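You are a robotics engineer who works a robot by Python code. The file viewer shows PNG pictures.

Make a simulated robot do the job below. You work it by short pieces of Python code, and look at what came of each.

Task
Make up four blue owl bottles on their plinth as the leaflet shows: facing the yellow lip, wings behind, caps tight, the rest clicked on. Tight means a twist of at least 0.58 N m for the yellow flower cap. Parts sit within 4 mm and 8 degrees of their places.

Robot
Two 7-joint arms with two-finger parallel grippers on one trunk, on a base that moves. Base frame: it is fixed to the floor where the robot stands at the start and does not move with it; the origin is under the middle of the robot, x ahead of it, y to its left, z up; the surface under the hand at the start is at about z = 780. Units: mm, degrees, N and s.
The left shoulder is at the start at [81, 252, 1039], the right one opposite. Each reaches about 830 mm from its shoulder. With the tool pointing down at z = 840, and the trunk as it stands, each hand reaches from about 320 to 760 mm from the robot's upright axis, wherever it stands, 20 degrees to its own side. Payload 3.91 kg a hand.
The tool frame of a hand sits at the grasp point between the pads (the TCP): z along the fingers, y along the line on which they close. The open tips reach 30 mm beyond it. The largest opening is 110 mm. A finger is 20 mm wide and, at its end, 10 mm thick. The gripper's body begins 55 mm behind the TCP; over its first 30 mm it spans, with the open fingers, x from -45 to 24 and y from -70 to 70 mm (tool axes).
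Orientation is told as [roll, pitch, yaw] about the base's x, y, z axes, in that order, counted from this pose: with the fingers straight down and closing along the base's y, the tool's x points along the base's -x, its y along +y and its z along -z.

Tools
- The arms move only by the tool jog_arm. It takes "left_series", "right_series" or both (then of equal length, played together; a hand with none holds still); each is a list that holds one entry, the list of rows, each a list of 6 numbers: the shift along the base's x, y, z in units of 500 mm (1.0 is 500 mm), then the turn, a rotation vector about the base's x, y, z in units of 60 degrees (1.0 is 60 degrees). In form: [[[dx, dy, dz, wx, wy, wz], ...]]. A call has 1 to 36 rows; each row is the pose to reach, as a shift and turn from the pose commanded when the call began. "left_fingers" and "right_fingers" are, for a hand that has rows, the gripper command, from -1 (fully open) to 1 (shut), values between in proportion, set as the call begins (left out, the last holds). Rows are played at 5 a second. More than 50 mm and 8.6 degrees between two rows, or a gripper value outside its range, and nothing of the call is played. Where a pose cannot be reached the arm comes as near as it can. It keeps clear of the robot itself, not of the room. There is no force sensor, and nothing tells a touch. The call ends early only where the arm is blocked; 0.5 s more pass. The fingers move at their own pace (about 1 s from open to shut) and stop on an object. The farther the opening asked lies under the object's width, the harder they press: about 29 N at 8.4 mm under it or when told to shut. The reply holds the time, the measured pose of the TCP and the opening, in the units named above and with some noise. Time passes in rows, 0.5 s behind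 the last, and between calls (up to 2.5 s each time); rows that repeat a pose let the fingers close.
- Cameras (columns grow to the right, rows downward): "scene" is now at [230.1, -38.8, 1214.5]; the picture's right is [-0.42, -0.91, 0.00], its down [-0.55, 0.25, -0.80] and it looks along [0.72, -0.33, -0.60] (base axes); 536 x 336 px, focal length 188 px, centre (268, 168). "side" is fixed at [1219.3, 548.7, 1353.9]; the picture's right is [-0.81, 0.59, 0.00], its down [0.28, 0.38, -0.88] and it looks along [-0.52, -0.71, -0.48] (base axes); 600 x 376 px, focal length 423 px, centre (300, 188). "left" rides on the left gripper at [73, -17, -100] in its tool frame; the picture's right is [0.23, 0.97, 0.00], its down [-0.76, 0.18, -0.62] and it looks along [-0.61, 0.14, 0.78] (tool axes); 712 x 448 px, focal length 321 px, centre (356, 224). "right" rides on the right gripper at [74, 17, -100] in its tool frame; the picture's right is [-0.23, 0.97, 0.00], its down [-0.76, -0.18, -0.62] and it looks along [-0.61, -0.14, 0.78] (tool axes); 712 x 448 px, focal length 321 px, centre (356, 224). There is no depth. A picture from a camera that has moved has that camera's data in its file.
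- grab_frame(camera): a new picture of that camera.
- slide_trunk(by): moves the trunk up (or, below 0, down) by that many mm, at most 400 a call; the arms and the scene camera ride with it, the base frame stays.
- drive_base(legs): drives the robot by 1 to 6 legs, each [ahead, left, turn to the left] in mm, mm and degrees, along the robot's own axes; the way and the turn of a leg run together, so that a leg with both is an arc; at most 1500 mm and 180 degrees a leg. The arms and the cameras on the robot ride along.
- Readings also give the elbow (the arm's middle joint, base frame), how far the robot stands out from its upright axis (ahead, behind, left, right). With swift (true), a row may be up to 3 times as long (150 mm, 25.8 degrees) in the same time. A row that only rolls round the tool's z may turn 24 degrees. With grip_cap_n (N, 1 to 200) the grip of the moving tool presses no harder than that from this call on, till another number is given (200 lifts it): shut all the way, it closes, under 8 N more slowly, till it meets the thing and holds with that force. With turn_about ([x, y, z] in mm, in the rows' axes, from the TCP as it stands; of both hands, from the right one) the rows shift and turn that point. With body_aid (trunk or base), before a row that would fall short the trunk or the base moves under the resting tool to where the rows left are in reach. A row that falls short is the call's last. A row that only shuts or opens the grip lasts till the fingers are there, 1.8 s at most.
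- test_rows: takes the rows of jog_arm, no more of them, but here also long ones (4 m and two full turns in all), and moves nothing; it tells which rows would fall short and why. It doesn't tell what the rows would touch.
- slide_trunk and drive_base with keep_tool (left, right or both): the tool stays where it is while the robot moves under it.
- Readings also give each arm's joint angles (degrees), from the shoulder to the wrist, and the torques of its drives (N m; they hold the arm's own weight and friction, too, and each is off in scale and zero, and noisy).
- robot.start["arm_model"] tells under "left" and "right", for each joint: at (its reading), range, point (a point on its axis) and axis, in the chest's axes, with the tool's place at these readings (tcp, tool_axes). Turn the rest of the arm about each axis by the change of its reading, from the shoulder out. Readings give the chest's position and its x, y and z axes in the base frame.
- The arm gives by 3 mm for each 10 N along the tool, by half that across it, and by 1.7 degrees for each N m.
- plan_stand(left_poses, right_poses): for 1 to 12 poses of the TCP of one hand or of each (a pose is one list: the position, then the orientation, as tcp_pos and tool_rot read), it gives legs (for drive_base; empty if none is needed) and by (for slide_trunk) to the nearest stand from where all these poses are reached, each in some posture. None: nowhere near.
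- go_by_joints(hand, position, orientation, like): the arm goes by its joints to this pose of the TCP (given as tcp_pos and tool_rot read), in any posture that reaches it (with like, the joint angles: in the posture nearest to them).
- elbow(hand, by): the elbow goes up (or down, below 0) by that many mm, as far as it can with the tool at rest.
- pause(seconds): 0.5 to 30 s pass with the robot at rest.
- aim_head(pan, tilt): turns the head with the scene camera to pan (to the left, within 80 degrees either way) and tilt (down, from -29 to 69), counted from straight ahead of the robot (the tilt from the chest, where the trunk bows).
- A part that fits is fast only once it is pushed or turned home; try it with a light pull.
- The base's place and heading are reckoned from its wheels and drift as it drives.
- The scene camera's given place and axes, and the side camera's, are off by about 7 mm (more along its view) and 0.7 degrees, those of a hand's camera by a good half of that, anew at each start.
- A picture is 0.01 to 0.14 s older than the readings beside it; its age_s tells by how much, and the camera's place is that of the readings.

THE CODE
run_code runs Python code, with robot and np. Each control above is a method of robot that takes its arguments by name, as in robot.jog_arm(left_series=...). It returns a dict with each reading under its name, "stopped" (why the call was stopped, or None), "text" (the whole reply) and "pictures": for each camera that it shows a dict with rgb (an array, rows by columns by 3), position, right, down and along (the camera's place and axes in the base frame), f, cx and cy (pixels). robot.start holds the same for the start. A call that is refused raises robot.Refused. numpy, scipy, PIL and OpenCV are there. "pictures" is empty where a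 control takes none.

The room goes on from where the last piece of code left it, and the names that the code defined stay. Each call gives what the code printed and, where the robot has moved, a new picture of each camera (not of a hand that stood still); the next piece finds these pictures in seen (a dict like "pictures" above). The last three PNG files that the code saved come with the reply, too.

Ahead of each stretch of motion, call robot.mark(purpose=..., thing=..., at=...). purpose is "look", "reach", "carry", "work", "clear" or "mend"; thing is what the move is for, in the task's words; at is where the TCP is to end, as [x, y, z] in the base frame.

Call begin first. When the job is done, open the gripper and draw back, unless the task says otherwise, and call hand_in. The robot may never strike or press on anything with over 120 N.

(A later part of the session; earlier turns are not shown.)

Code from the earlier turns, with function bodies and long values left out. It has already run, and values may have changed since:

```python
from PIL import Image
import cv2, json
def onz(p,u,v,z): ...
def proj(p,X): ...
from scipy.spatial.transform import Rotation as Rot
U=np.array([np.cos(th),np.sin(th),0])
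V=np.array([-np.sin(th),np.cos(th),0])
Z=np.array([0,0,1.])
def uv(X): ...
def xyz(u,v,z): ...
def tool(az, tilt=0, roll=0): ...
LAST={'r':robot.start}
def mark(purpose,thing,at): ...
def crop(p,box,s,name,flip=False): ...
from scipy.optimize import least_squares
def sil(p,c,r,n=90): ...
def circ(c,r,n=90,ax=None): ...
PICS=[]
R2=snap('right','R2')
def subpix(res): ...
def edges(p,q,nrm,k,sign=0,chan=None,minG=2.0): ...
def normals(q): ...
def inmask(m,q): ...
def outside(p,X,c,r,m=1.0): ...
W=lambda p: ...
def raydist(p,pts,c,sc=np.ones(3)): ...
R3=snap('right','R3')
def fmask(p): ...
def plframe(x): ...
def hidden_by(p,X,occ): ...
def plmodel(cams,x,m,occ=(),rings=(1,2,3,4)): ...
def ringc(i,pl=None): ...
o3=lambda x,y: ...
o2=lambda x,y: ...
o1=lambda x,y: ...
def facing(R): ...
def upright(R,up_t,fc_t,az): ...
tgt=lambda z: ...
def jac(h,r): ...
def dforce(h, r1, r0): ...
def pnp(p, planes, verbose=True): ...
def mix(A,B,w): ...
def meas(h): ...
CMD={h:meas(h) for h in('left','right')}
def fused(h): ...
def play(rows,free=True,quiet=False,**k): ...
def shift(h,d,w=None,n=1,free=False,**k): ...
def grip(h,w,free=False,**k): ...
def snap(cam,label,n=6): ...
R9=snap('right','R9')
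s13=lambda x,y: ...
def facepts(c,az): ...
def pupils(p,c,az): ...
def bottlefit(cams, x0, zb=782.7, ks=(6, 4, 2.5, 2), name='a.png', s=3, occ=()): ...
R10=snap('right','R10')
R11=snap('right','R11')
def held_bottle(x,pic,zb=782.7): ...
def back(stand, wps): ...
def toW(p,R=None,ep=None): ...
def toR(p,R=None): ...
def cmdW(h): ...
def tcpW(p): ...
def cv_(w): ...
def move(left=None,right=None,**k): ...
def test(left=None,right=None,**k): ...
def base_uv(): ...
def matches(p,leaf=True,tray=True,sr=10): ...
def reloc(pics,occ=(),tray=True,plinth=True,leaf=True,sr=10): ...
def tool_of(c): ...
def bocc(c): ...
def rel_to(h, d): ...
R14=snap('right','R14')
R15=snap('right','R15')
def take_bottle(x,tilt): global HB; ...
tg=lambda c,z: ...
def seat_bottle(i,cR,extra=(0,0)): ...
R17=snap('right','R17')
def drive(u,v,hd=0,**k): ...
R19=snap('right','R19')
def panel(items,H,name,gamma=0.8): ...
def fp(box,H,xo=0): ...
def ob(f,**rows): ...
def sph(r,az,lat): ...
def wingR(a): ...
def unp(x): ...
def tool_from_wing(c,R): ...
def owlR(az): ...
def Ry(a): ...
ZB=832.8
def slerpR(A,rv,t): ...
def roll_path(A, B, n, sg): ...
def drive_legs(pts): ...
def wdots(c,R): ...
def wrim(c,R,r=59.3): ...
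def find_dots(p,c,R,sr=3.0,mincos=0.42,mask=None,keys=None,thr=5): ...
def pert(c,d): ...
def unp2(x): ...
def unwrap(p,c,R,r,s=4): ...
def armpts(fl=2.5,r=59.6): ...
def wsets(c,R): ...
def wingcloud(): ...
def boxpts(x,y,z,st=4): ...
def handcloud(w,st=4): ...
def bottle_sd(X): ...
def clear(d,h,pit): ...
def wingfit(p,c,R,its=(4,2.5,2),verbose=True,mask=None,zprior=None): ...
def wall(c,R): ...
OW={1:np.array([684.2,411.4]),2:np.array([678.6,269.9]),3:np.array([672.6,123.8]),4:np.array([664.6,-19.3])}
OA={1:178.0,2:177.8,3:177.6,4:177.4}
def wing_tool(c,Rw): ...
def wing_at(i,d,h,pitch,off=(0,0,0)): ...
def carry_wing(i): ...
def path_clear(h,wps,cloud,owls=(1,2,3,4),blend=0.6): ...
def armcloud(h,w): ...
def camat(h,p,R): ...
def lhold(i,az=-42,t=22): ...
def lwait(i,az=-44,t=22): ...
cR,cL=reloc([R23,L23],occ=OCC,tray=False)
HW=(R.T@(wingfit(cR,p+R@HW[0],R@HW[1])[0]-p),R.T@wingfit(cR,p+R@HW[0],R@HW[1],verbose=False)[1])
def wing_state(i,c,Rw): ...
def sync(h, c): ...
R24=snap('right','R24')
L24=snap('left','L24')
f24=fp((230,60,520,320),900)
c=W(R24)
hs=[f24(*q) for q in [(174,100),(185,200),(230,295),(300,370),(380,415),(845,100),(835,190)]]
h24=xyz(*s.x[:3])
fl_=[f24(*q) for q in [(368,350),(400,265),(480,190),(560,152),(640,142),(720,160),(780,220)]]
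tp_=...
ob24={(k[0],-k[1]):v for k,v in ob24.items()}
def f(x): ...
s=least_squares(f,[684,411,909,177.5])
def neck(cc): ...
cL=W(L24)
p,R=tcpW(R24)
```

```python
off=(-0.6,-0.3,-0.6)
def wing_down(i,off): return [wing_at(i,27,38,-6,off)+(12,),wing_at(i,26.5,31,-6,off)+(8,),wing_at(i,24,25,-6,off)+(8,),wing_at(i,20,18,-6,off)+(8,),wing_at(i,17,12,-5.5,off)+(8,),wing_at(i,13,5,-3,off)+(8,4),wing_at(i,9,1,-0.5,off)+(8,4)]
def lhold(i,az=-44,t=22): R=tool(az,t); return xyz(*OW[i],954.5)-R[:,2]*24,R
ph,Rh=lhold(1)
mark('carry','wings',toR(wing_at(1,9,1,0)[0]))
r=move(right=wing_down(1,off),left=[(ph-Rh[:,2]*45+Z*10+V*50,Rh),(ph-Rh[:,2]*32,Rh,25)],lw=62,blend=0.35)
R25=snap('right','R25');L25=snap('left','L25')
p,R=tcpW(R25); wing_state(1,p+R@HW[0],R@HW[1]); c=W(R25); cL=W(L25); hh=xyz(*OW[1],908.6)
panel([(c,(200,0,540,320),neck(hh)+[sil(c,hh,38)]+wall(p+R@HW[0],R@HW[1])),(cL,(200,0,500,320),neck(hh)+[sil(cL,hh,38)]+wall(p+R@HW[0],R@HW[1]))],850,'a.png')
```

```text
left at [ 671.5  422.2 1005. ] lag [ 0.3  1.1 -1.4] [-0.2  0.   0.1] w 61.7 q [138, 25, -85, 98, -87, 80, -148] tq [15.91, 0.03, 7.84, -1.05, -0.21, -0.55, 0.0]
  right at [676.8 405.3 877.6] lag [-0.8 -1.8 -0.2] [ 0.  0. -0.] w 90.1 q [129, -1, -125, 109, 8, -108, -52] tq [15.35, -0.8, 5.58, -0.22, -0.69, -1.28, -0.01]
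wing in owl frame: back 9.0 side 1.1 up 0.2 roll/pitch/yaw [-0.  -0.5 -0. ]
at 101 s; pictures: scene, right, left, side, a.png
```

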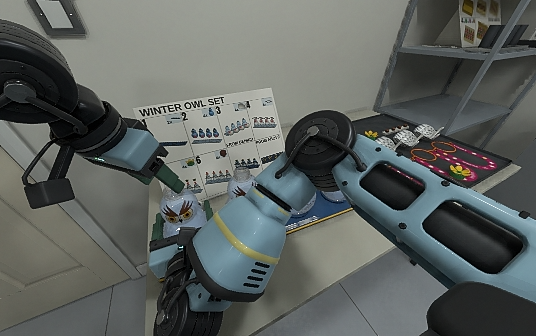

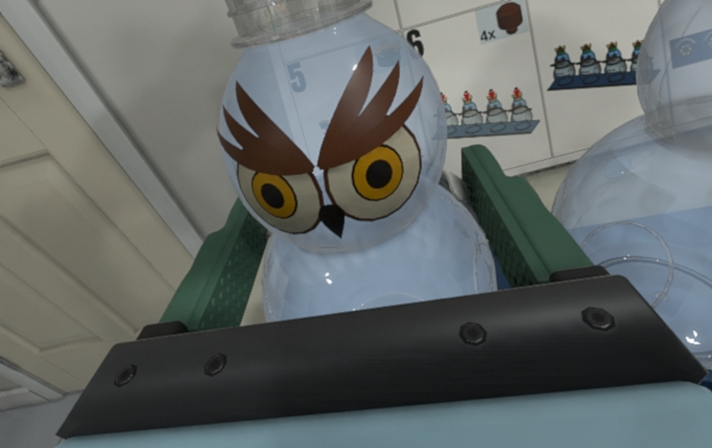

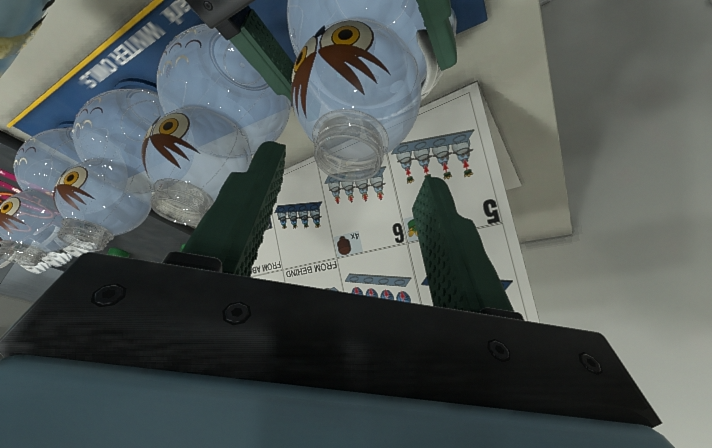

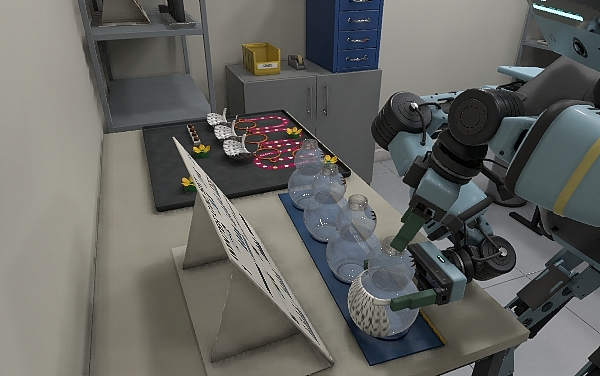

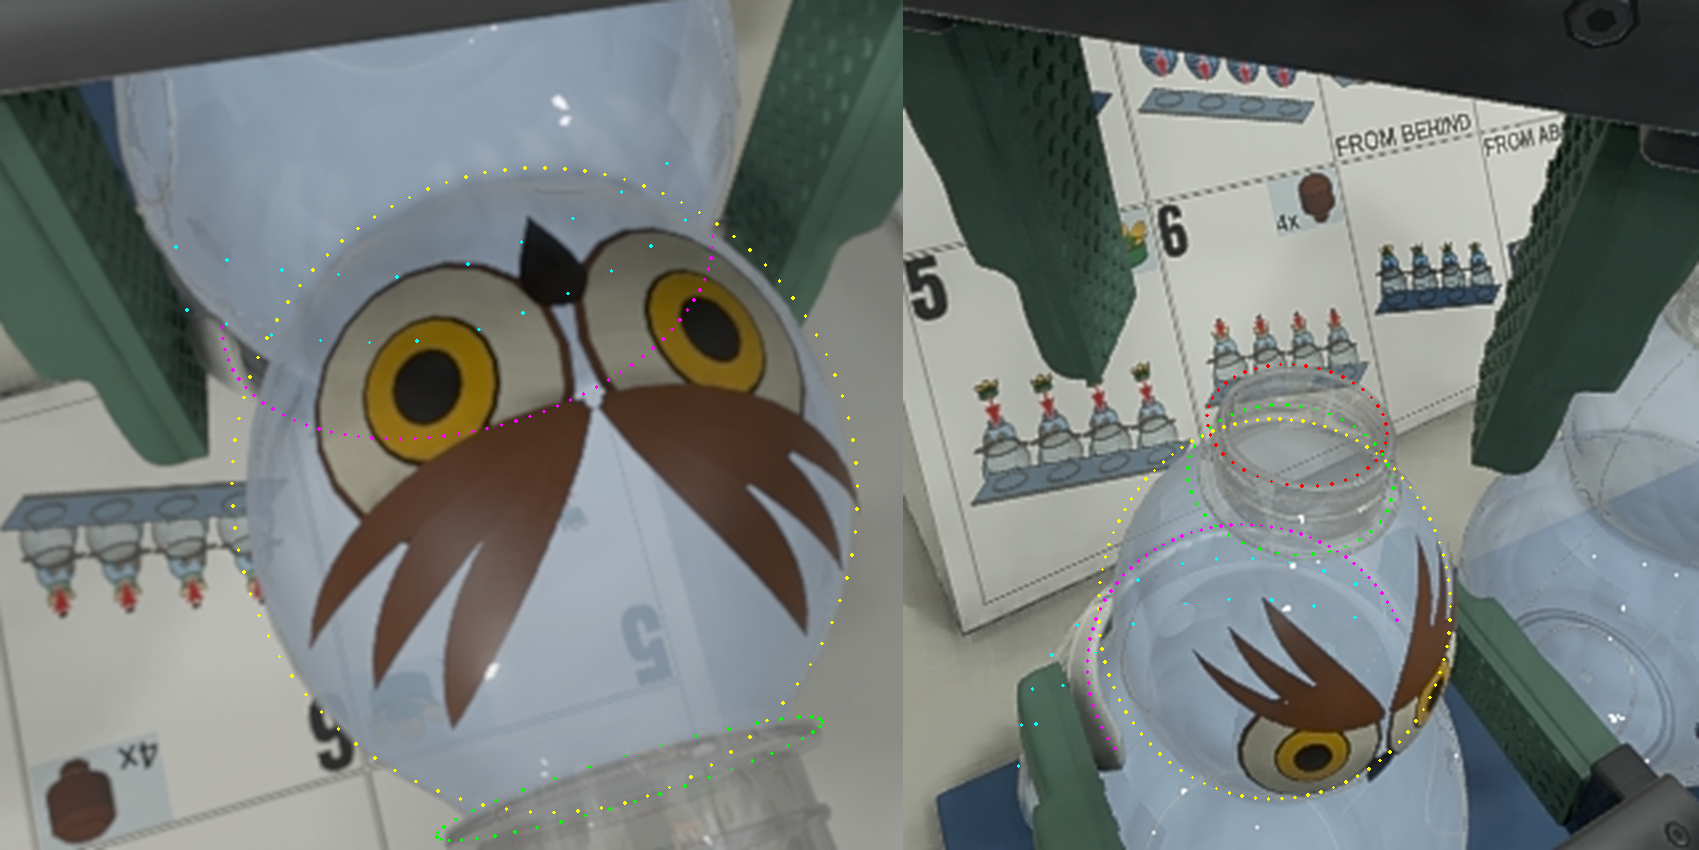

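```python
c=W(R25); f25=fp((200,0,540,320),850)
ob25={('t1',-1):f25(453,729),('t2',-1):f25(375,690),('t3',-1):f25(310,650),('t1',1):f25(807,637),('t2',1):f25(842,574),('eye',-1):f25(427,386),('eye',1):f25(710,329)}
hs=[f25(*q) for q in [(247,470),(256,570),(290,665),(370,760),(455,808),(857,490),(845,400),(805,315),(740,243),(780,706),(828,630),(262,385)]]
def f(x):
    cc=xyz(*x[:3]); F=facepts(cc,x[3]); return np.r_[np.concatenate([proj(c,F[k])-q for k,q in ob25.items()])/1.0,(raydist(c,hs,cc)-x[4])/0.3]
s=least_squares(f,[684,411,909,177.5,38]); print(s.x,np.round(s.fun,1)); h25=xyz(*s.x[:3]); a25=s.x[3]
FR=38.3
def fsph(az,lat): az=np.radians(az);lat=np.radians(lat); return FR*np.stack([np.cos(lat)*np.cos(az),np.cos(lat)*np.sin(az),np.sin(lat)+0*az],-1)
FS=6.
def face_unwrap(p,cc,R):
    az,lat=np.meshgrid(np.arange(-80,80.01,1/FS),np.arange(60,-30,-1/FS)); q=proj(p,cc+fsph(az,lat)@R.T).astype(np.float32)
    return cv2.remap(p['rgb'],q[...,0]-.5,q[...,1]-.5,cv2.INTER_CUBIC)
A=face_unwrap(c,h25,owlR(a25)); B=face_unwrap(W(R11),xyz(992.7,-636.9,909.7),owlR(177.0))
Image.fromarray(np.vstack([np.hstack([A,B]),np.hstack([(A//2+A[:,::-1]//2),(A//2+B//2)])])).save('a.png')
```

```text
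[685.7 411.9 909.6 178.3  37.8] [ 1.9  1.   1.8  0.8  1.7  3.2 -1.6  2.3 -2.5  2.8 -0.2 -3.4 -1.2 -2.3 -0.9 -1.4 -0.   1.   1.5 -1.   0.9  2.1  3.1 -3.1 -2.6  0.5]
at 101 s; pictures: a.png
```

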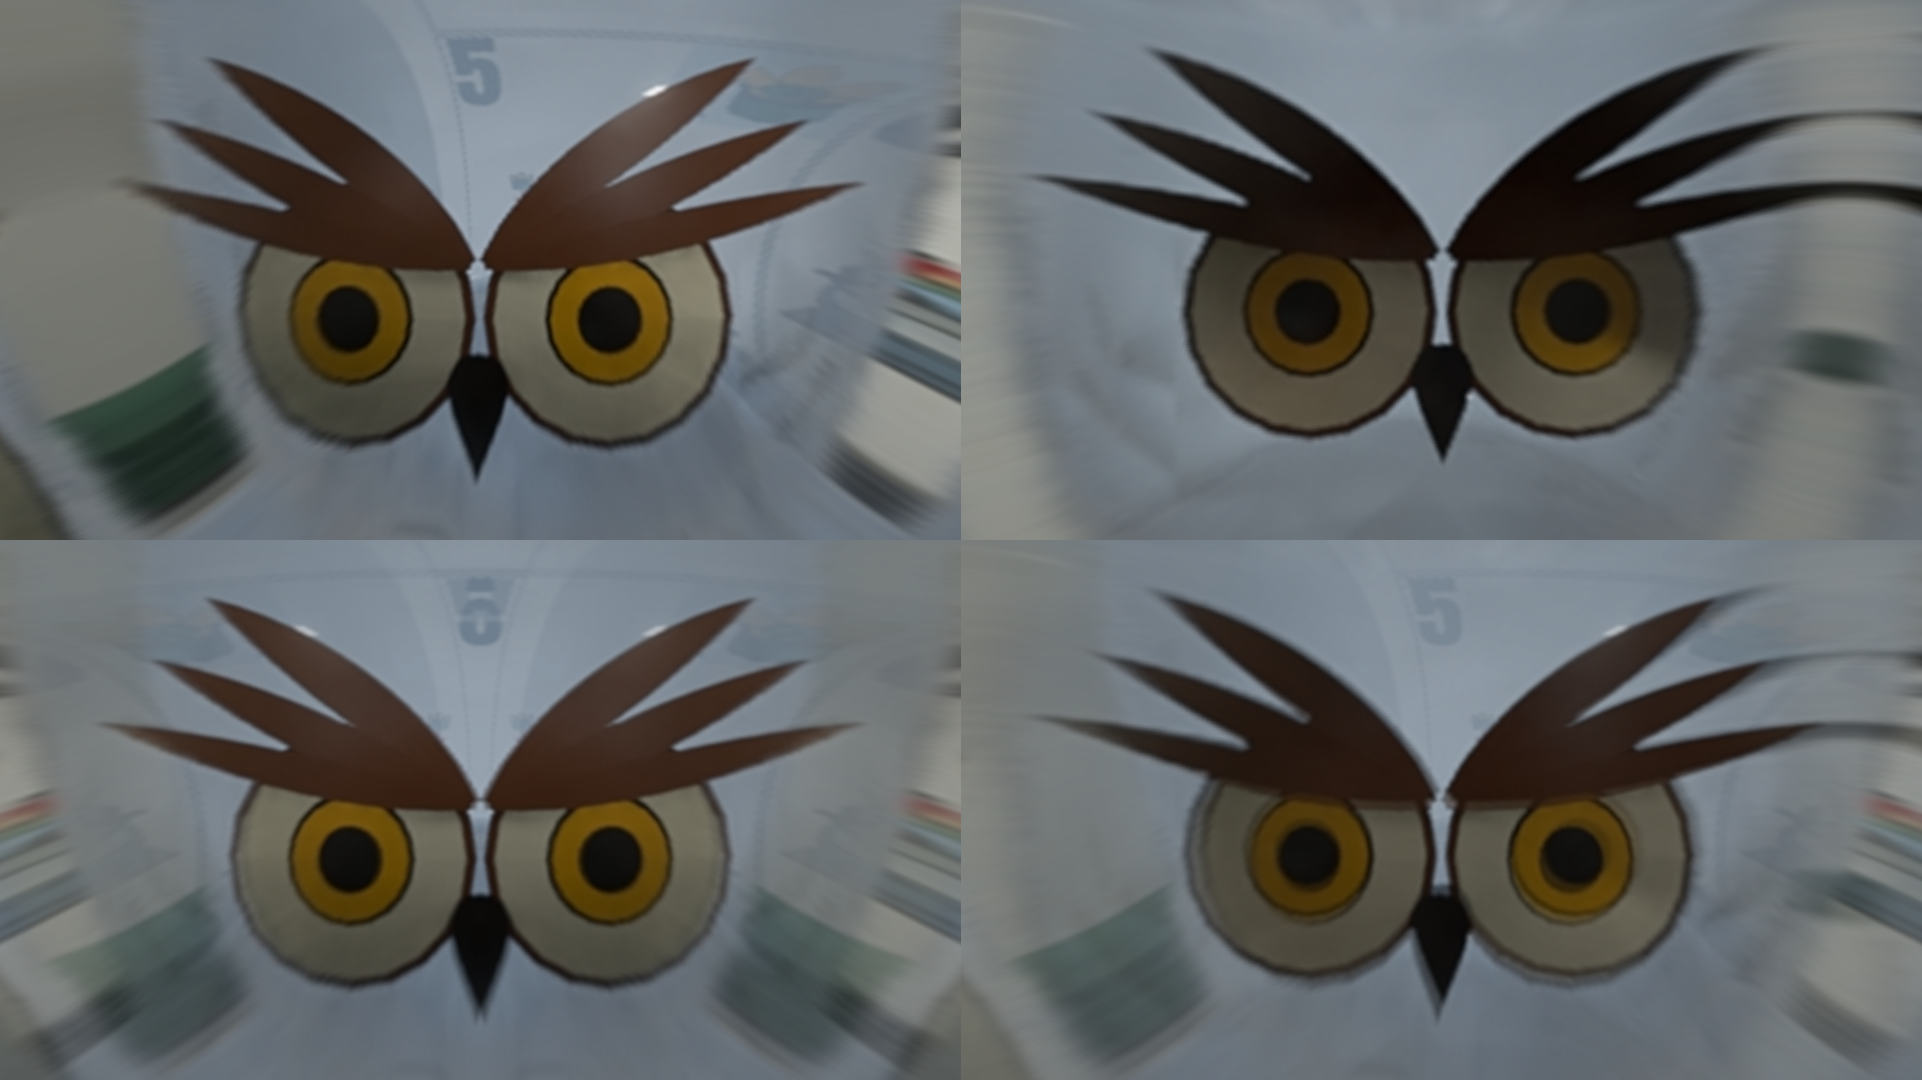

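```python
TA=A.copy(); TA[:,:480]=A[:,::-1][:,:480]; TA=TA.astype(np.float32)
FL0=dict(eye=(21.7,6.7),t1=(41,47.8),t2=(50,38.2),t3=(58,28.5),n1=(21.2,29.2),n2=(32,25.2),gap=(0,15.8),beak=(0,-16),btop=(0,-1.7),cor=(37.5,19.5))
FKEY=[(k,sg) for k in FL0 for sg in((1,-1) if FL0[k][0] else (1,))]
FP={(k,sg):fsph(sg*FL0[k][0],FL0[k][1]) for k,sg in FKEY}
def tang(n):
    a=np.cross(Z,n);a/=np.linalg.norm(a);return a,np.cross(n,a)
def feat(im): return (im[...,2]+0.35*im[...,1]).astype(np.float32)
FTP={}
for key in FKEY:
    X0=FP[key];n=X0/FR;a,b=tang(n);hw=7.5 if key[0]=='eye' else 4.5;t=np.arange(-hw,hw+.01,0.25);A_,B_=np.meshgrid(t,t)
    X=X0+A_[...,None]*a+B_[...,None]*b; az=np.degrees(np.arctan2(X[...,1],X[...,0]));lat=np.degrees(np.arctan2(X[...,2],np.hypot(X[...,0],X[...,1])))
    FTP[key]=(feat(cv2.remap(TA,((az+80)*FS).astype(np.float32),((60-lat)*FS).astype(np.float32),cv2.INTER_LINEAR)),hw,n,a,b)
def find_face(p,cc,R,sr=3,mincos=0.3,thr=0.8,sq=None):
    out={};g=feat(np.asarray(p['rgb'],np.float32));m=fmask({k:v for k,v in p.items() if k!='hide'})
    for key in FKEY:
        T,hw,n,a,b=FTP[key];X0=cc+R@FP[key];v=p['position']-X0;L=np.linalg.norm(v);cs_=(R@n)@v/L
        if cs_<mincos: continue
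        t=np.arange(-hw-sr,hw+sr+.01,0.25);A_,B_=np.meshgrid(t,t)
        loc=lambda A_,B_:X0+(A_[...,None]*a+B_[...,None]*b-n*((A_**2+B_**2)/2/FR)[...,None])@R.T
        q=proj(p,loc(A_,B_)).astype(np.float32); k=int(sr*4); qq=q[k:-k:6,k:-k:6].reshape(-1,2)
        if qq.min()<1 or qq[:,0].max()>g.shape[1]-1 or qq[:,1].max()>g.shape[0]-1 or not inmask(m,qq).all(): continue
        P_=cv2.remap(g,q[...,0]-.5,q[...,1]-.5,cv2.INTER_CUBIC,borderMode=cv2.BORDER_REPLICATE)
        px=L/p['f']; Tb=cv2.GaussianBlur(T,(0,0),max(0.5,px*0.8*4))
        xy,sc=subpix(cv2.matchTemplate(P_,Tb,cv2.TM_CCOEFF_NORMED))
        if xy is None or sc<thr: continue
        out[key]=proj(p,loc(np.array((xy[0]-k)*.25),np.array((xy[1]-k)*.25)))
    return out
Rg=[p for p in PICS if p['label']=='Rg']
FV=[(R2,0),(R3,0),(R10,1),(R11,1),(R15,2),(Rg[0],2),(R17,3),(Rg[1],3),(R25,4),(L25,4),(R24,4),(R9,5),(R14,6),(R19,7)]
B0=[(578,-668.4,909.7,189.7),(992.5,-637,909.7,177),(983.7,-348.4,909,167.6),(988.9,-492.3,909.3,201.6),(685.5,411.6,909,178),(665,-20,907.5,177.4),(673,123.5,909.7,177.5),(685,410,910,177.9)]
def facefit(p,x,its=(4,2.5,1.5),verbose=True,zw=0.1):
    x=np.array(x,float);x0=x.copy()
    for sr in its:
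        o=find_face(p,xyz(*x[:3]),owlR(x[3]),sr)
        if len(o)<3: print('few features',len(o)); return x,o
        D=np.array([FP[k] for k in o]);q=np.array(list(o.values()))
        s=least_squares(lambda x:np.r_[(proj(p,xyz(*x[:3])+D@owlR(x[3]).T)-q).ravel()/0.4,(x-x0)*[.1,.1,zw,.1]],x,loss='soft_l1');x=s.x
    if verbose: print('face',len(o),'rms px',round(float(np.sqrt((s.fun[:-4]**2).mean()))*0.4,2),x,'sd',np.round(np.sqrt(np.diag(np.linalg.inv(s.jac.T@s.jac))),2).tolist())
    return x,o
FC_=[W(p) for p,b in FV]; res=[facefit(c,B0[b]) for c,(p,b) in zip(FC_,FV)]
```

```text
face 15 rms px 1.17 [ 575.2 -667.8  913.5  190.4] sd [0.47, 0.25, 0.94, 0.35]
face 16 rms px 1.18 [ 577.5 -668.   910.7  190.9] sd [0.2, 0.11, 0.19, 0.24]
face 17 rms px 0.84 [ 990.3 -637.3  911.   176. ] sd [0.65, 0.23, 0.31, 0.37]
face 14 rms px 0.78 [ 991.8 -636.7  910.4  176.9] sd [0.27, 0.17, 0.06, 0.35]
face 17 rms px 0.73 [ 981.6 -347.7  911.2  167.3] sd [0.67, 0.32, 0.37, 0.39]
face 14 rms px 1.02 [ 982.1 -348.2  909.1  167.4] sd [0.31, 0.15, 0.08, 0.36]
face 17 rms px 0.64 [ 987.4 -493.1  910.9  201.1] sd [0.61, 0.2, 0.29, 0.36]
face 14 rms px 0.75 [ 987.6 -492.4  909.8  202. ] sd [0.24, 0.18, 0.05, 0.34]
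face 15 rms px 0.66 [685.8 411.9 909.5 178.1] sd [0.15, 0.1, 0.06, 0.21]
face 8 rms px 1.24 [688.2 408.8 901.3 181.7] sd [0.89, 1.11, 1.82, 1.08]
few features 0
face 16 rms px 0.77 [664.  -20.3 908.  178. ] sd [0.16, 0.11, 0.17, 0.2]
face 14 rms px 0.66 [673.3 123.1 910.4 177.8] sd [0.32, 0.17, 0.06, 0.37]
face 13 rms px 0.78 [686.  409.8 910.  177.9] sd [0.48, 0.26, 0.06, 0.54]
at 101 s; pictures: none, as the robot has not moved
```

```python
keysF=list(FL0)
def head_edges(c,cc):
    X=sil(c,cc,37.8,72);q=proj(c,X);n=normals(q);off,ok,G=edges(c,q,n,2.5+300/np.linalg.norm(cc-c['position']),minG=4)
    ok&=outside(c,X,cc-Z*76.2,55.6,2)&outside(c,X,cc+Z*42,25)&inmask(cv2.erode(fmask({k:v for k,v in c.items() if k!='hide'}),np.ones((9,9),np.uint8)),q)
    return (q+off[:,None]*n)[ok]
use=[i for i,r_ in enumerate(res) if len(r_[1])>=6]
HE={i:head_edges(FC_[i],xyz(*B0[FV[i][1]][:3])*0.5+0.5*xyz(*res[i][0][:3])) for i in use}
def unpf(x):
    P_={(k,sg):x[3*keysF.index(k):3*keysF.index(k)+3]*[1,sg,1] for k,sg in FKEY}; return P_,x[30:62].reshape(8,4),x[62:64],x[64:].reshape(-1,3)
def f(x,sp=False):
    P_,B_,(a,e),dp=unpf(x);r=[]
    for j,i in enumerate(use):
        c=FC_[i];b=B_[FV[i][1]];cc=xyz(*b[:3])+dp[j];o=res[i][1]
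        r1=(proj(c,cc+np.array([P_[k] for k in o])@owlR(b[3]).T)-np.array(list(o.values()))).ravel()/0.35
        r2=(raydist(c,HE[i],cc,np.array([1,1,e]))-a)/0.4 if len(HE[i]) else np.zeros(0)
        if sp: print(c['label'],np.round(np.sqrt((r1**2).mean())*.35,2),len(r2),np.round(np.median(r2)*.4,2) if len(r2) else '',np.round(uv(dp[j]),1))
        r+=[r1,r2,dp[j]/0.8]
    Q=x[:30].reshape(10,3); r.append((np.linalg.norm(Q*[1,1,e],axis=1)-a-0.3)/0.3); r.append(np.array([Q[keysF.index(k),1] for k in('gap','beak','btop')])/0.01)
    return np.concatenate(r)
s=least_squares(f,np.r_[np.ravel([FP[(k,1)] for k in keysF]),np.ravel(B0),37.8,1,np.zeros(3*len(use))],loss='soft_l1')
f(s.x,True); P_,B_,ae,dp=unpf(s.x); print(B_,np.round(ae,3).tolist()); print({k:np.round(P_[(k,1)],1).tolist() for k in keysF})
```

```text
R2 0.6 19 -0.1 [-1.1  0.2  1.1]
R3 0.55 21 -0.28 [ 1.1 -0.2 -1.1]
R10 0.46 30 0.04 [-0.9 -0.   0.4]
R11 0.29 32 0.05 [ 0.9  0.  -0.4]
R15 0.36 32 0.09 [-0.6  0.4  1.3]
Rg 0.36 28 -0.01 [ 0.6 -0.4 -1.3]
R17 0.29 31 0.03 [-0.5 -0.2  0.7]
Rg 0.3 31 -0.01 [ 0.5  0.2 -0.7]
R25 0.9 27 0.01 [0.9 0.9 0.8]
L25 2.15 17 -0.05 [-0.9 -0.9 -0.8]
R9 0.4 20 -0.13 [-0.  0. -0.]
R14 0.37 32 -0.02 [-0.  0. -0.]
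R19 0.83 27 -0.08 [-0. -0. -0.]
[[ 576.  -667.9  911.5  190.7]
 [ 990.2 -636.7  910.5  176.9]
 [ 981.2 -347.5  909.9  167.8]
 [ 986.6 -492.8  910.1  201.8]
 [ 684.3  410.9  908.4  178.1]
 [ 663.4  -20.2  908.   177.9]
 [ 672.5  123.2  909.9  177.8]
 [ 685.7  410.   909.4  178.1]] [37.38, 0.982]
{'eye': [34.8, 14.3, 5.3], 't1': [19.9, 16.7, 28.4], 't2': [19.5, 23.0, 23.9], 't3': [18.7, 28.3, 18.8], 'n1': [30.9, 12.4, 19.3], 'n2': [28.7, 18.5, 16.6], 'gap': [36.5, -0.0, 10.9], 'beak': [36.9, 0.0, -9.7], 'btop': [37.9, 0.0, -0.2], 'cor': [28.0, 22.0, 13.1]}
at 101 s; pictures: none, as the robot has not moved
```

```python
FP.update(P_)
def facefit6(p,x,body=True,verbose=True):
    x,o=facefit(p,x,verbose=False); D=np.array([FP[k] for k in o]);q=np.array(list(o.values())); cc=xyz(*x[:3]); he=head_edges(p,cc)
    Xb=sil(p,cc-Z*76.2,55.6,72);qb=proj(p,Xb);n=normals(qb);off,ok,G=edges(p,qb,n,5,minG=4)
    ok&=outside(p,Xb,cc,38,3)&(Xb[:,2]>cc[2]-103)&inmask(cv2.erode(fmask({k:v for k,v in p.items() if k!='hide'}),np.ones((9,9),np.uint8)),qb); be=(qb+off[:,None]*n)[ok&body]
    def f(y):
        R=Rot.from_rotvec(np.radians(y[4]*U+y[5]*V)).as_matrix()@owlR(y[3]); c=xyz(*y[:3])
        return np.r_[(proj(p,c+D@R.T)-q).ravel()/0.4,(raydist(p,he,c,np.array([1,1,.982]))-37.4)/0.4 if len(he) else [],(raydist(p,be,c-R[:,2]*76.2)-55.4)/0.6 if len(be) else [],y[4:]/5]
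    s=least_squares(f,np.r_[x,0,0],loss='cauchy')
    if verbose: print(p['label'],len(o),len(he),len(be),np.round(s.x,1),'rms',np.round(np.sqrt((s.fun[:2*len(o)]**2).mean())*.4,2),'sd',np.round(np.sqrt(np.diag(np.linalg.inv(s.jac.T@s.jac))),1))
    return s.x
for p,x in((R25,B0[4]),(L25,B0[4]),(R19,B0[7]),(R14,B0[6]),(R9,B0[5]),(R11,B0[1]),(R3,B0[0])): facefit6(W(p),x)
c=W(L25);x,o=facefit(c,B0[4]); panel([(c,(270,0,440,190),[np.array(list(o.values())),np.array([xyz(*B0[4][:3])+owlR(178)@FP[k] for k in FP])])],900,'a.png')
```

```text
R25 15 25 1 [685.6 411.5 909.3 177.4  -0.5  -0.6] rms 1.08 sd [0.3 0.1 0.2 0.2 0.2 0.4]
L25 12 21 13 [681.5 411.  908.6 177.7   1.4   1.5] rms 0.51 sd [0.3 0.3 0.4 0.2 0.3 0.5]
R19 13 30 25 [686.3 409.9 909.5 178.3   0.1  -0.3] rms 0.84 sd [0.3 0.1 0.1 0.2 0.2 0.3]
R14 14 33 24 [672.8 123.2 910.2 177.8  -0.   -0.5] rms 0.37 sd [0.2 0.1 0.2 0.2 0.1 0.3]
R9 15 20 30 [663.7 -20.2 908.1 178.   -0.   -0.8] rms 0.63 sd [0.2 0.1 0.2 0.2 0.1 0.2]
R11 14 32 24 [ 991.2 -636.6  910.1  177.     0.    -0.1] rms 0.33 sd [0.2 0.1 0.1 0.2 0.1 0.2]
R3 16 21 30 [ 577.3 -668.4  910.3  190.3   -0.7   -0.1] rms 0.52 sd [0.1 0.1 0.2 0.2 0.1 0.2]
face 12 rms px 0.57 [682.1 410.  908.9 177. ] sd [0.3, 0.29, 0.54, 0.27]
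at 101 s; pictures: a.png
```

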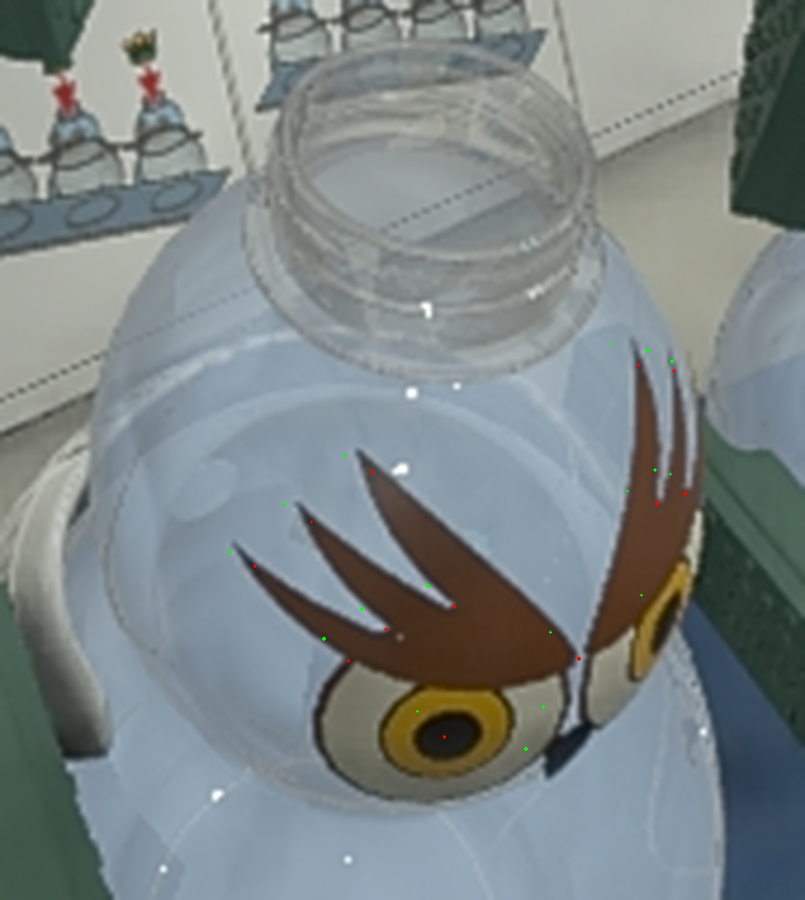

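```python
def left_neck(hc,az=-44,t=22):
    R=tool(az,t); return hc+Z*45.5-R[:,2]*24,R
ph,Rh=left_neck(xyz(682.1,410.3,908.9))
mark('reach','blue owl bottle',toR(ph))
r=move(left=[(ph,Rh,16)],lw=48,blend=0.3)
r=grip('left',0)
rl0=r
mark('work','blue owl bottle',toR(ph))
r=shift('left',-Z*4); print(dforce('left',r,rl0))
R26=snap('right','R26');L26=snap('left','L26')
x=facefit6(W(R26),[685.6,411.5,909.3,177.6]); p,R=tcpW(R26)
def wstate(x,p,R):
    O=owlR(x[3]); e=O.T@(p+R@HW[0]-xyz(x[0],x[1],x[2]-76.2)); print('wing in owl: back %.1f side %.1f up %.1f'%(-e[0],e[1],e[2]),'rpy',np.degrees(Rot.from_matrix(O.T@R@HW[1]).as_rotvec())); return e
e=wstate(x,p,R)
```

```text
left at [678.5 413.2 977.7] lag [0.6 1.5 1.1] [-0.1  0.1  0.2] w 47.8 q [137, 23, -88, 97, -88, 77, -148] tq [16.75, -0.05, 8.54, -0.88, -0.24, -0.51, 0.12]
  left at [678.5 412.3 978.3] lag [0.3 0.1 1.3] [ 0.2 -0.2  0.1] w 33.9 q [137, 23, -88, 97, -89, 77, -148] tq [16.72, -0.96, 8.34, -1.05, -0.14, -0.37, 0.11]
  left at [678.5 411.6 976.6] lag [ 0.3 -0.6  3.6] [ 0.3 -0.3  0.1] w 33.9 q [137, 23, -88, 97, -89, 77, -148] tq [13.26, -0.6, 5.5, -0.43, 0.16, -0.16, 0.14]
[-0.6  1.7 -7.8 -0.5 -0.2 -0.1]
R26 15 27 1 [685.7 411.5 909.5 177.9  -0.7  -0.6] rms 1.1 sd [0.2 0.1 0.2 0.2 0.1 0.4]
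wing in owl: back 7.0 side 1.6 up -0.0 rpy [ 0.  -0.5 -0.5]
at 103 s; pictures: scene, right, left, side
```

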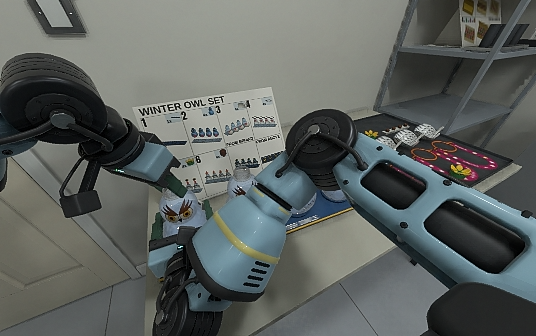

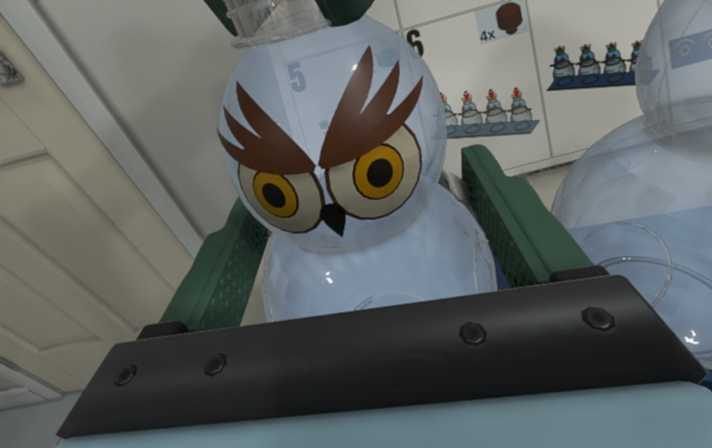

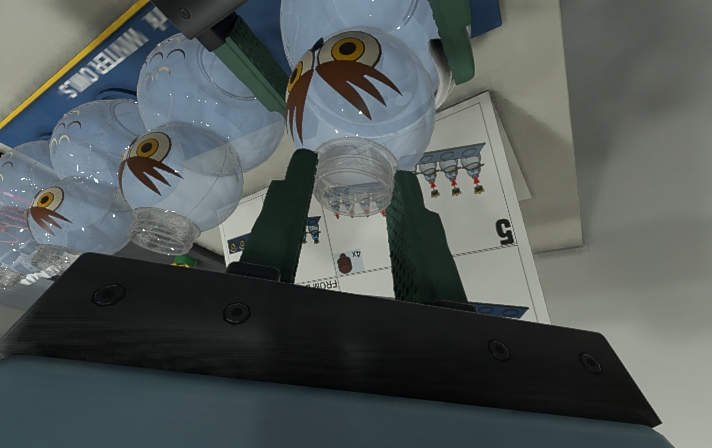

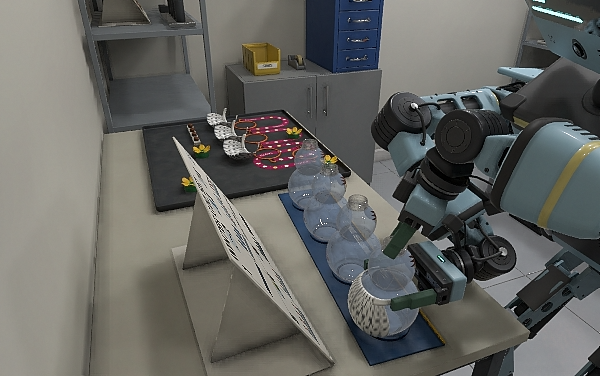

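```python
O=owlR(177.9); rr0=LAST['r']
mark('work','wings',toR(p+O[:,0]*7))
r=shift('right',O@np.array([7.5,-1.6,0]),n=3); print('right',dforce('right',r,rr0),'left',dforce('left',r,rr0))
def wcheck(name='a.png'):
    global Rq,Lq
    Rq=snap('right','Rq');Lq=snap('left','Lq'); x=facefit6(W(Rq),xq,verbose=True); p,R=tcpW(Rq); e=wstate(x,p,R)
    panel([(Rq,(410,130,510,260)),(Lq,(400,0,500,130))],700,name,gamma=0.7); return x,e
xq=x[:4]; x,e=wcheck()
```

```text
right at [668.9 407.4 877.8] lag [-1.  -0.9  0. ] [-0.2  0.  -0.3] w 90.3 q [129, -1, -125, 110, 8, -109, -52] tq [15.11, -1.98, 6.12, 1.06, -0.85, -0.64, 0.1]
right [-0.9  3.3 -0.2  0.1  0.3 -0.1] left [ 0.5 -0.2  0.2 -0.1  0.  -0.1]
Rq 16 27 2 [684.7 411.  909.6 177.6  -0.6  -0.9] rms 0.94 sd [0.2 0.1 0.2 0.2 0.1 0.4]
wing in owl: back 0.1 side -0.3 up -0.3 rpy [ 0.2 -0.5 -0.4]
at 104 s; pictures: scene, right, side, a.png
```

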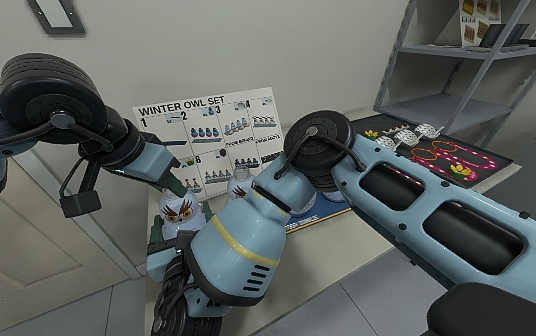

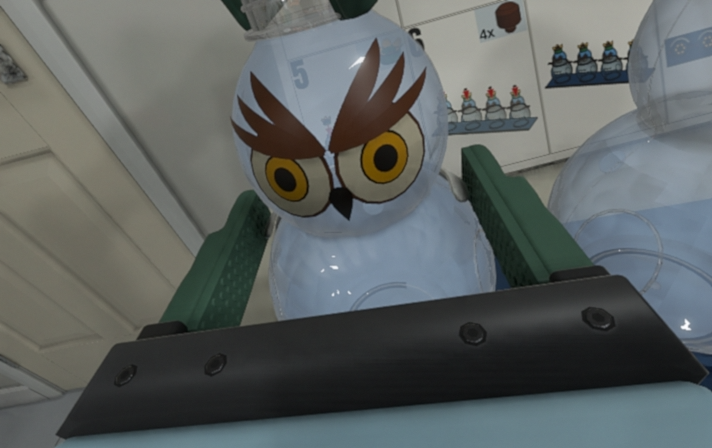

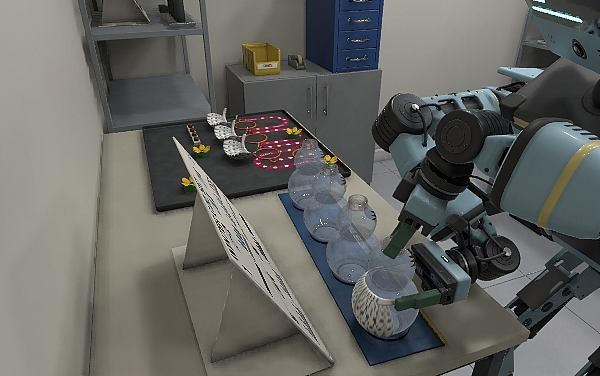

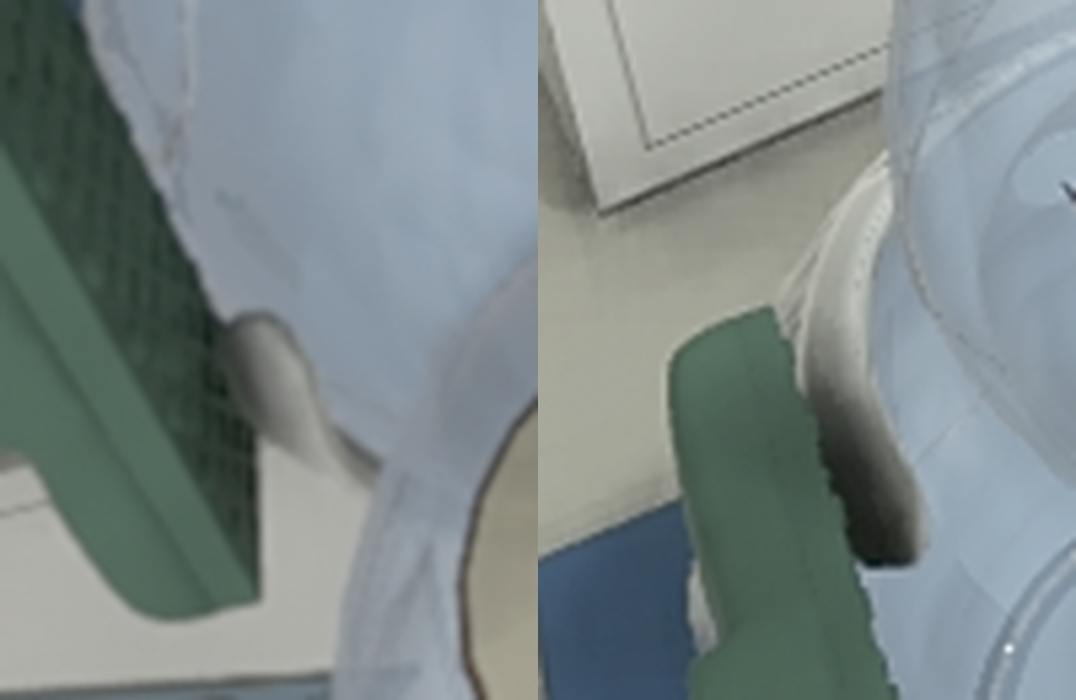

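```python
xq=x[:4]; rr1=r
r=shift('right',O@np.array([4,0,0]),n=2); print('right',dforce('right',r,rr0),'left',dforce('left',r,rr0))
x,e=wcheck()
```

```text
right at [667.2 407.2 878. ] lag [ 1.3 -1.3  0.2] [-0.2  0.1 -0.2] w 90.3 q [129, -1, -125, 110, 8, -109, -52] tq [14.72, -1.22, 6.58, 1.94, -0.95, -1.29, 0.14]
right [-5.1  0.1  2.   0.1  0.4 -0. ] left [ 1.8  0.4  0.8 -0.1  0.2 -0.1]
Rq 16 28 3 [685.4 410.9 909.9 177.5  -0.6  -0.5] rms 0.9 sd [0.2 0.1 0.2 0.2 0.1 0.4]
wing in owl: back -2.2 side -0.1 up -0.4 rpy [ 0.2 -0.6 -0.2]
at 105 s; pictures: scene, side, a.png
```

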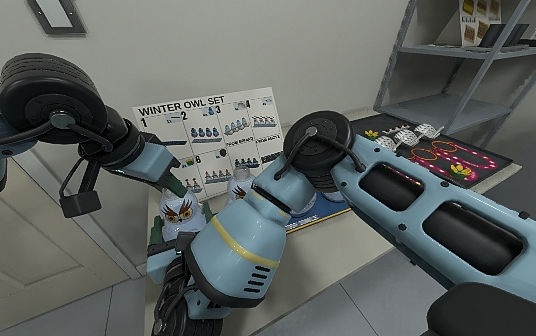

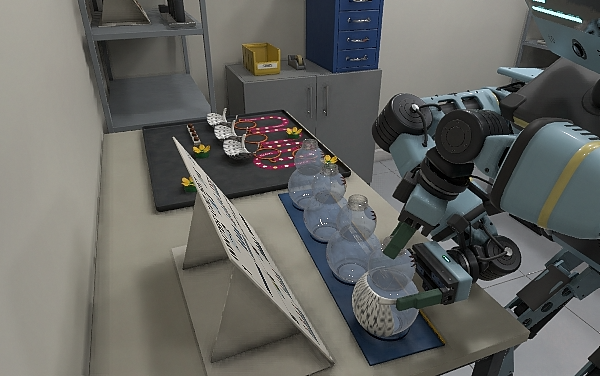

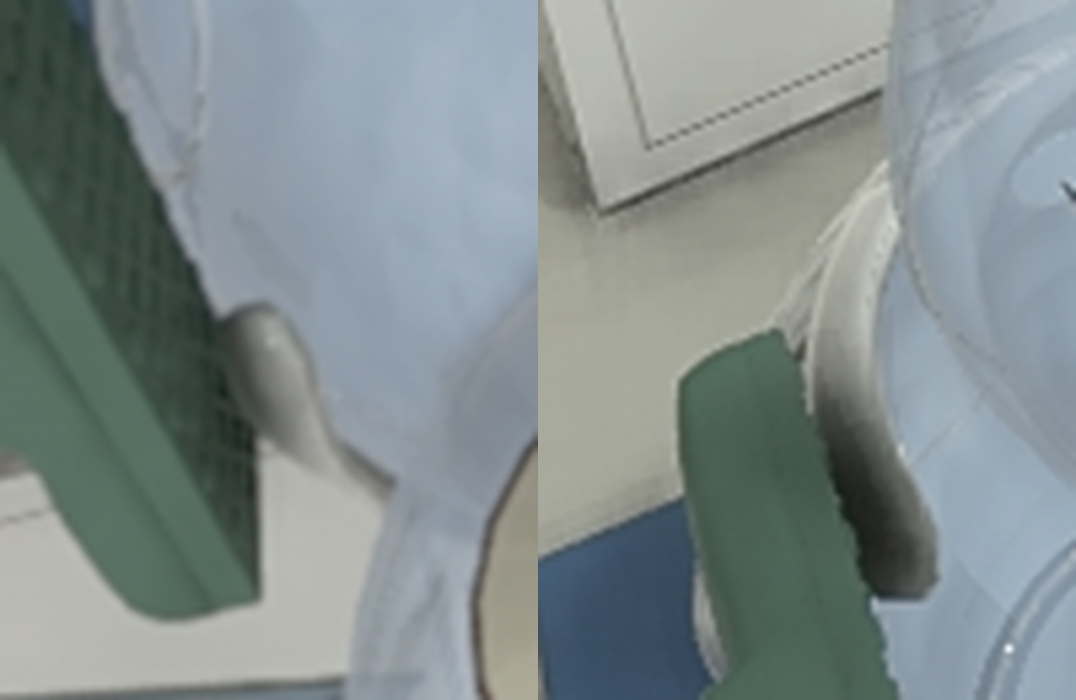

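```python
xq=x[:4]; rr2=r; Rq2,Lq2=Rq,Lq
r=shift('right',O@np.array([4,0,0]),n=2); print('right',dforce('right',r,rr0),'left',dforce('left',r,rr0))
x,e=wcheck(); Dq=snap('side','Dq'); crop(Dq,(335,235,455,345),8,'b.png')
```

```text
right at [665.  407.  877.7] lag [ 3.1 -1.6 -0.1] [-0.1  0.   0.1] w 90.2 q [129, -1, -125, 111, 8, -110, -52] tq [14.87, -2.89, 6.95, 4.05, -1.06, -1.15, 0.01]
right [-11.1  -0.8   4.4   0.    0.7   0.4] left [ 3.3  1.2 -1.8 -0.6 -0.4  0.1]
Rq 16 24 3 [684.1 411.3 909.5 177.3  -0.6  -0.6] rms 0.88 sd [0.2 0.1 0.2 0.2 0.1 0.4]
wing in owl: back -3.1 side 0.3 up -0.2 rpy [ 0.  -0.5  0.2]
at 105 s; pictures: scene, right, side, a.png, b.png
```

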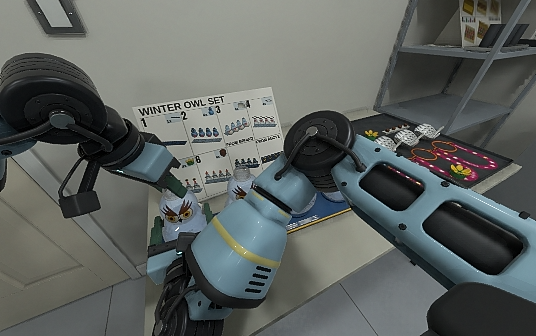

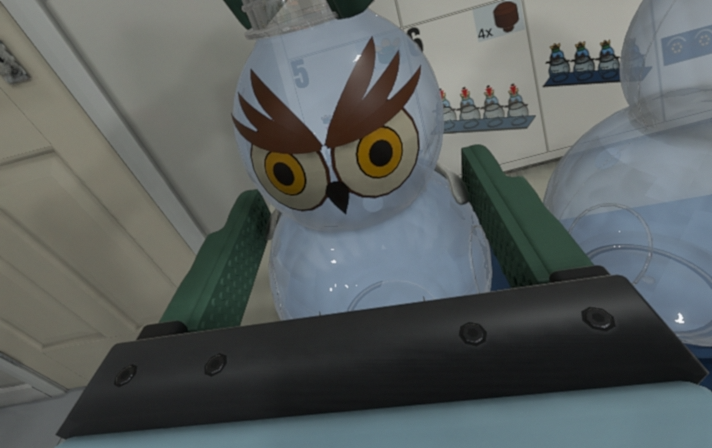

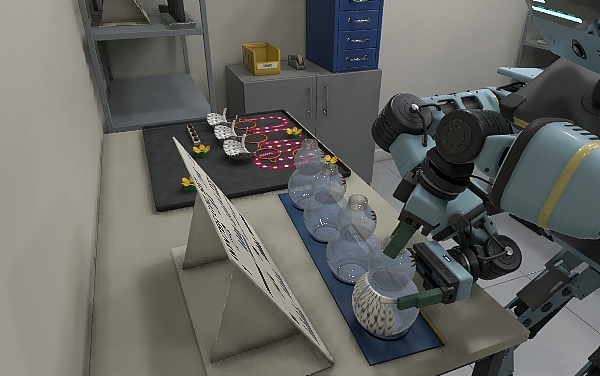

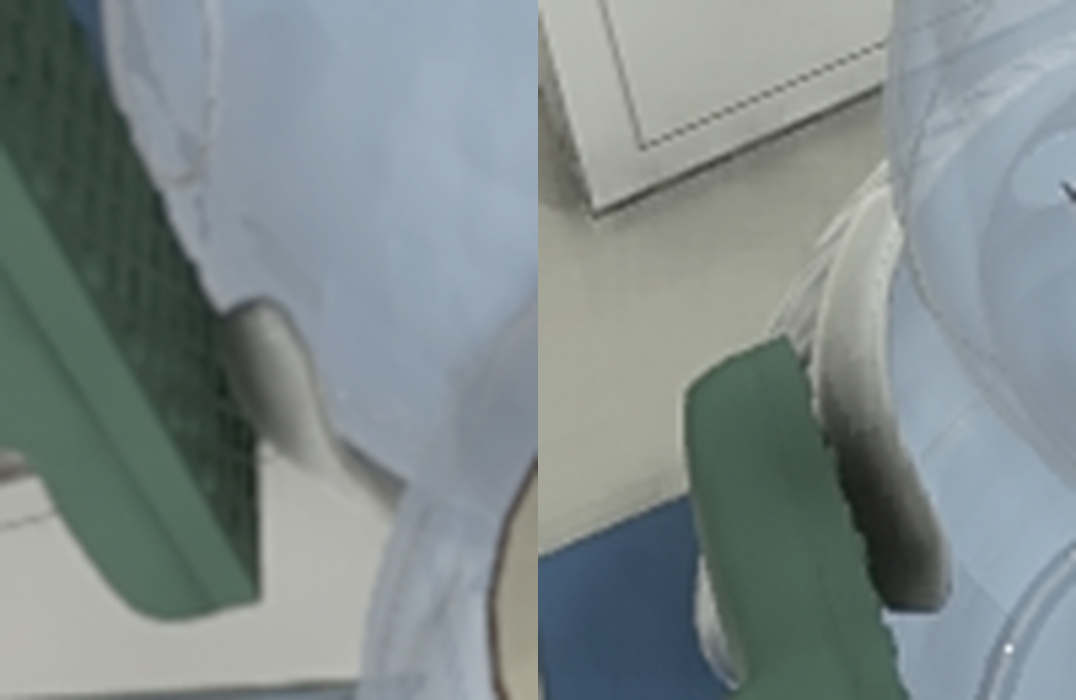

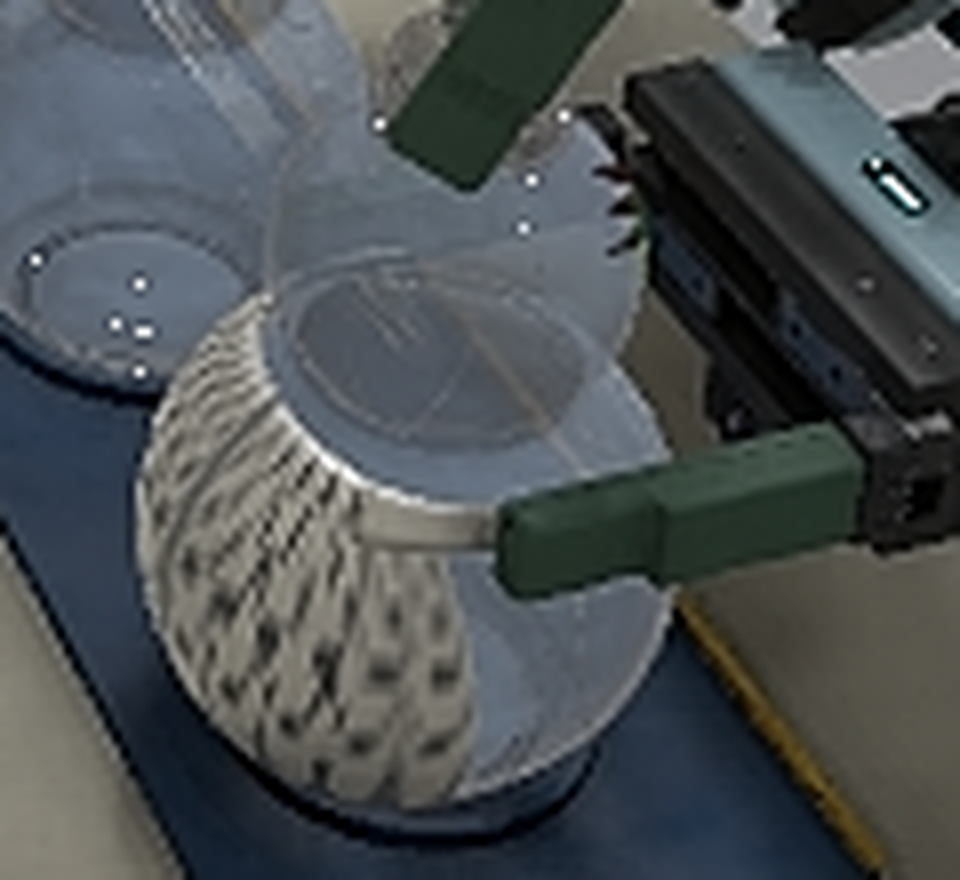

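```python
xq=x[:4]; rr3=r; Rq3,Lq3=Rq,Lq
def shift2(dl,dr,n=2,**k):
    rows={h+'_series':[[[float(a)*(i+1)/n/500 for a in d]+[0,0,0] for i in range(n)]] for h,d in(('left',dl),('right',dr))}
    return play(rows,free=False,**k)
r=shift2(-Z*4,O@np.array([5,0,-0.5])); print('right',dforce('right',r,rr0),'left',dforce('left',r,rr0))
x,e=wcheck()
```

```text
left at [675.1 411.7 976.2] lag [-3.  -0.6  7.1] [ 0.3 -0.4 -0.4] w 33.9 q [137, 24, -88, 98, -89, 77, -148] tq [10.01, -0.88, 2.63, -2.15, -0.63, -0.26, 0.27]
  right at [663.8 407.  879.8] lag [ 6.9 -1.8  2.5] [ 0.  -0.2 -0.2] w 90.4 q [129, -2, -125, 111, 8, -110, -52] tq [11.73, -5.3, 6.69, 7.05, -0.73, -1.31, 0.08]
right [-21.9  -1.1   1.6   0.1   0.4   0.2] left [ 8.  -3.9 -7.5  0.3  0.2  0.2]
Rq 16 27 2 [683.1 411.1 910.3 177.2  -0.4  -1.1] rms 0.86 sd [0.2 0.1 0.2 0.2 0.1 0.4]
wing in owl: back -3.1 side 0.1 up 1.2 rpy [-0.1 -0.3  0.1]
at 106 s; pictures: scene, right, side, a.png
```

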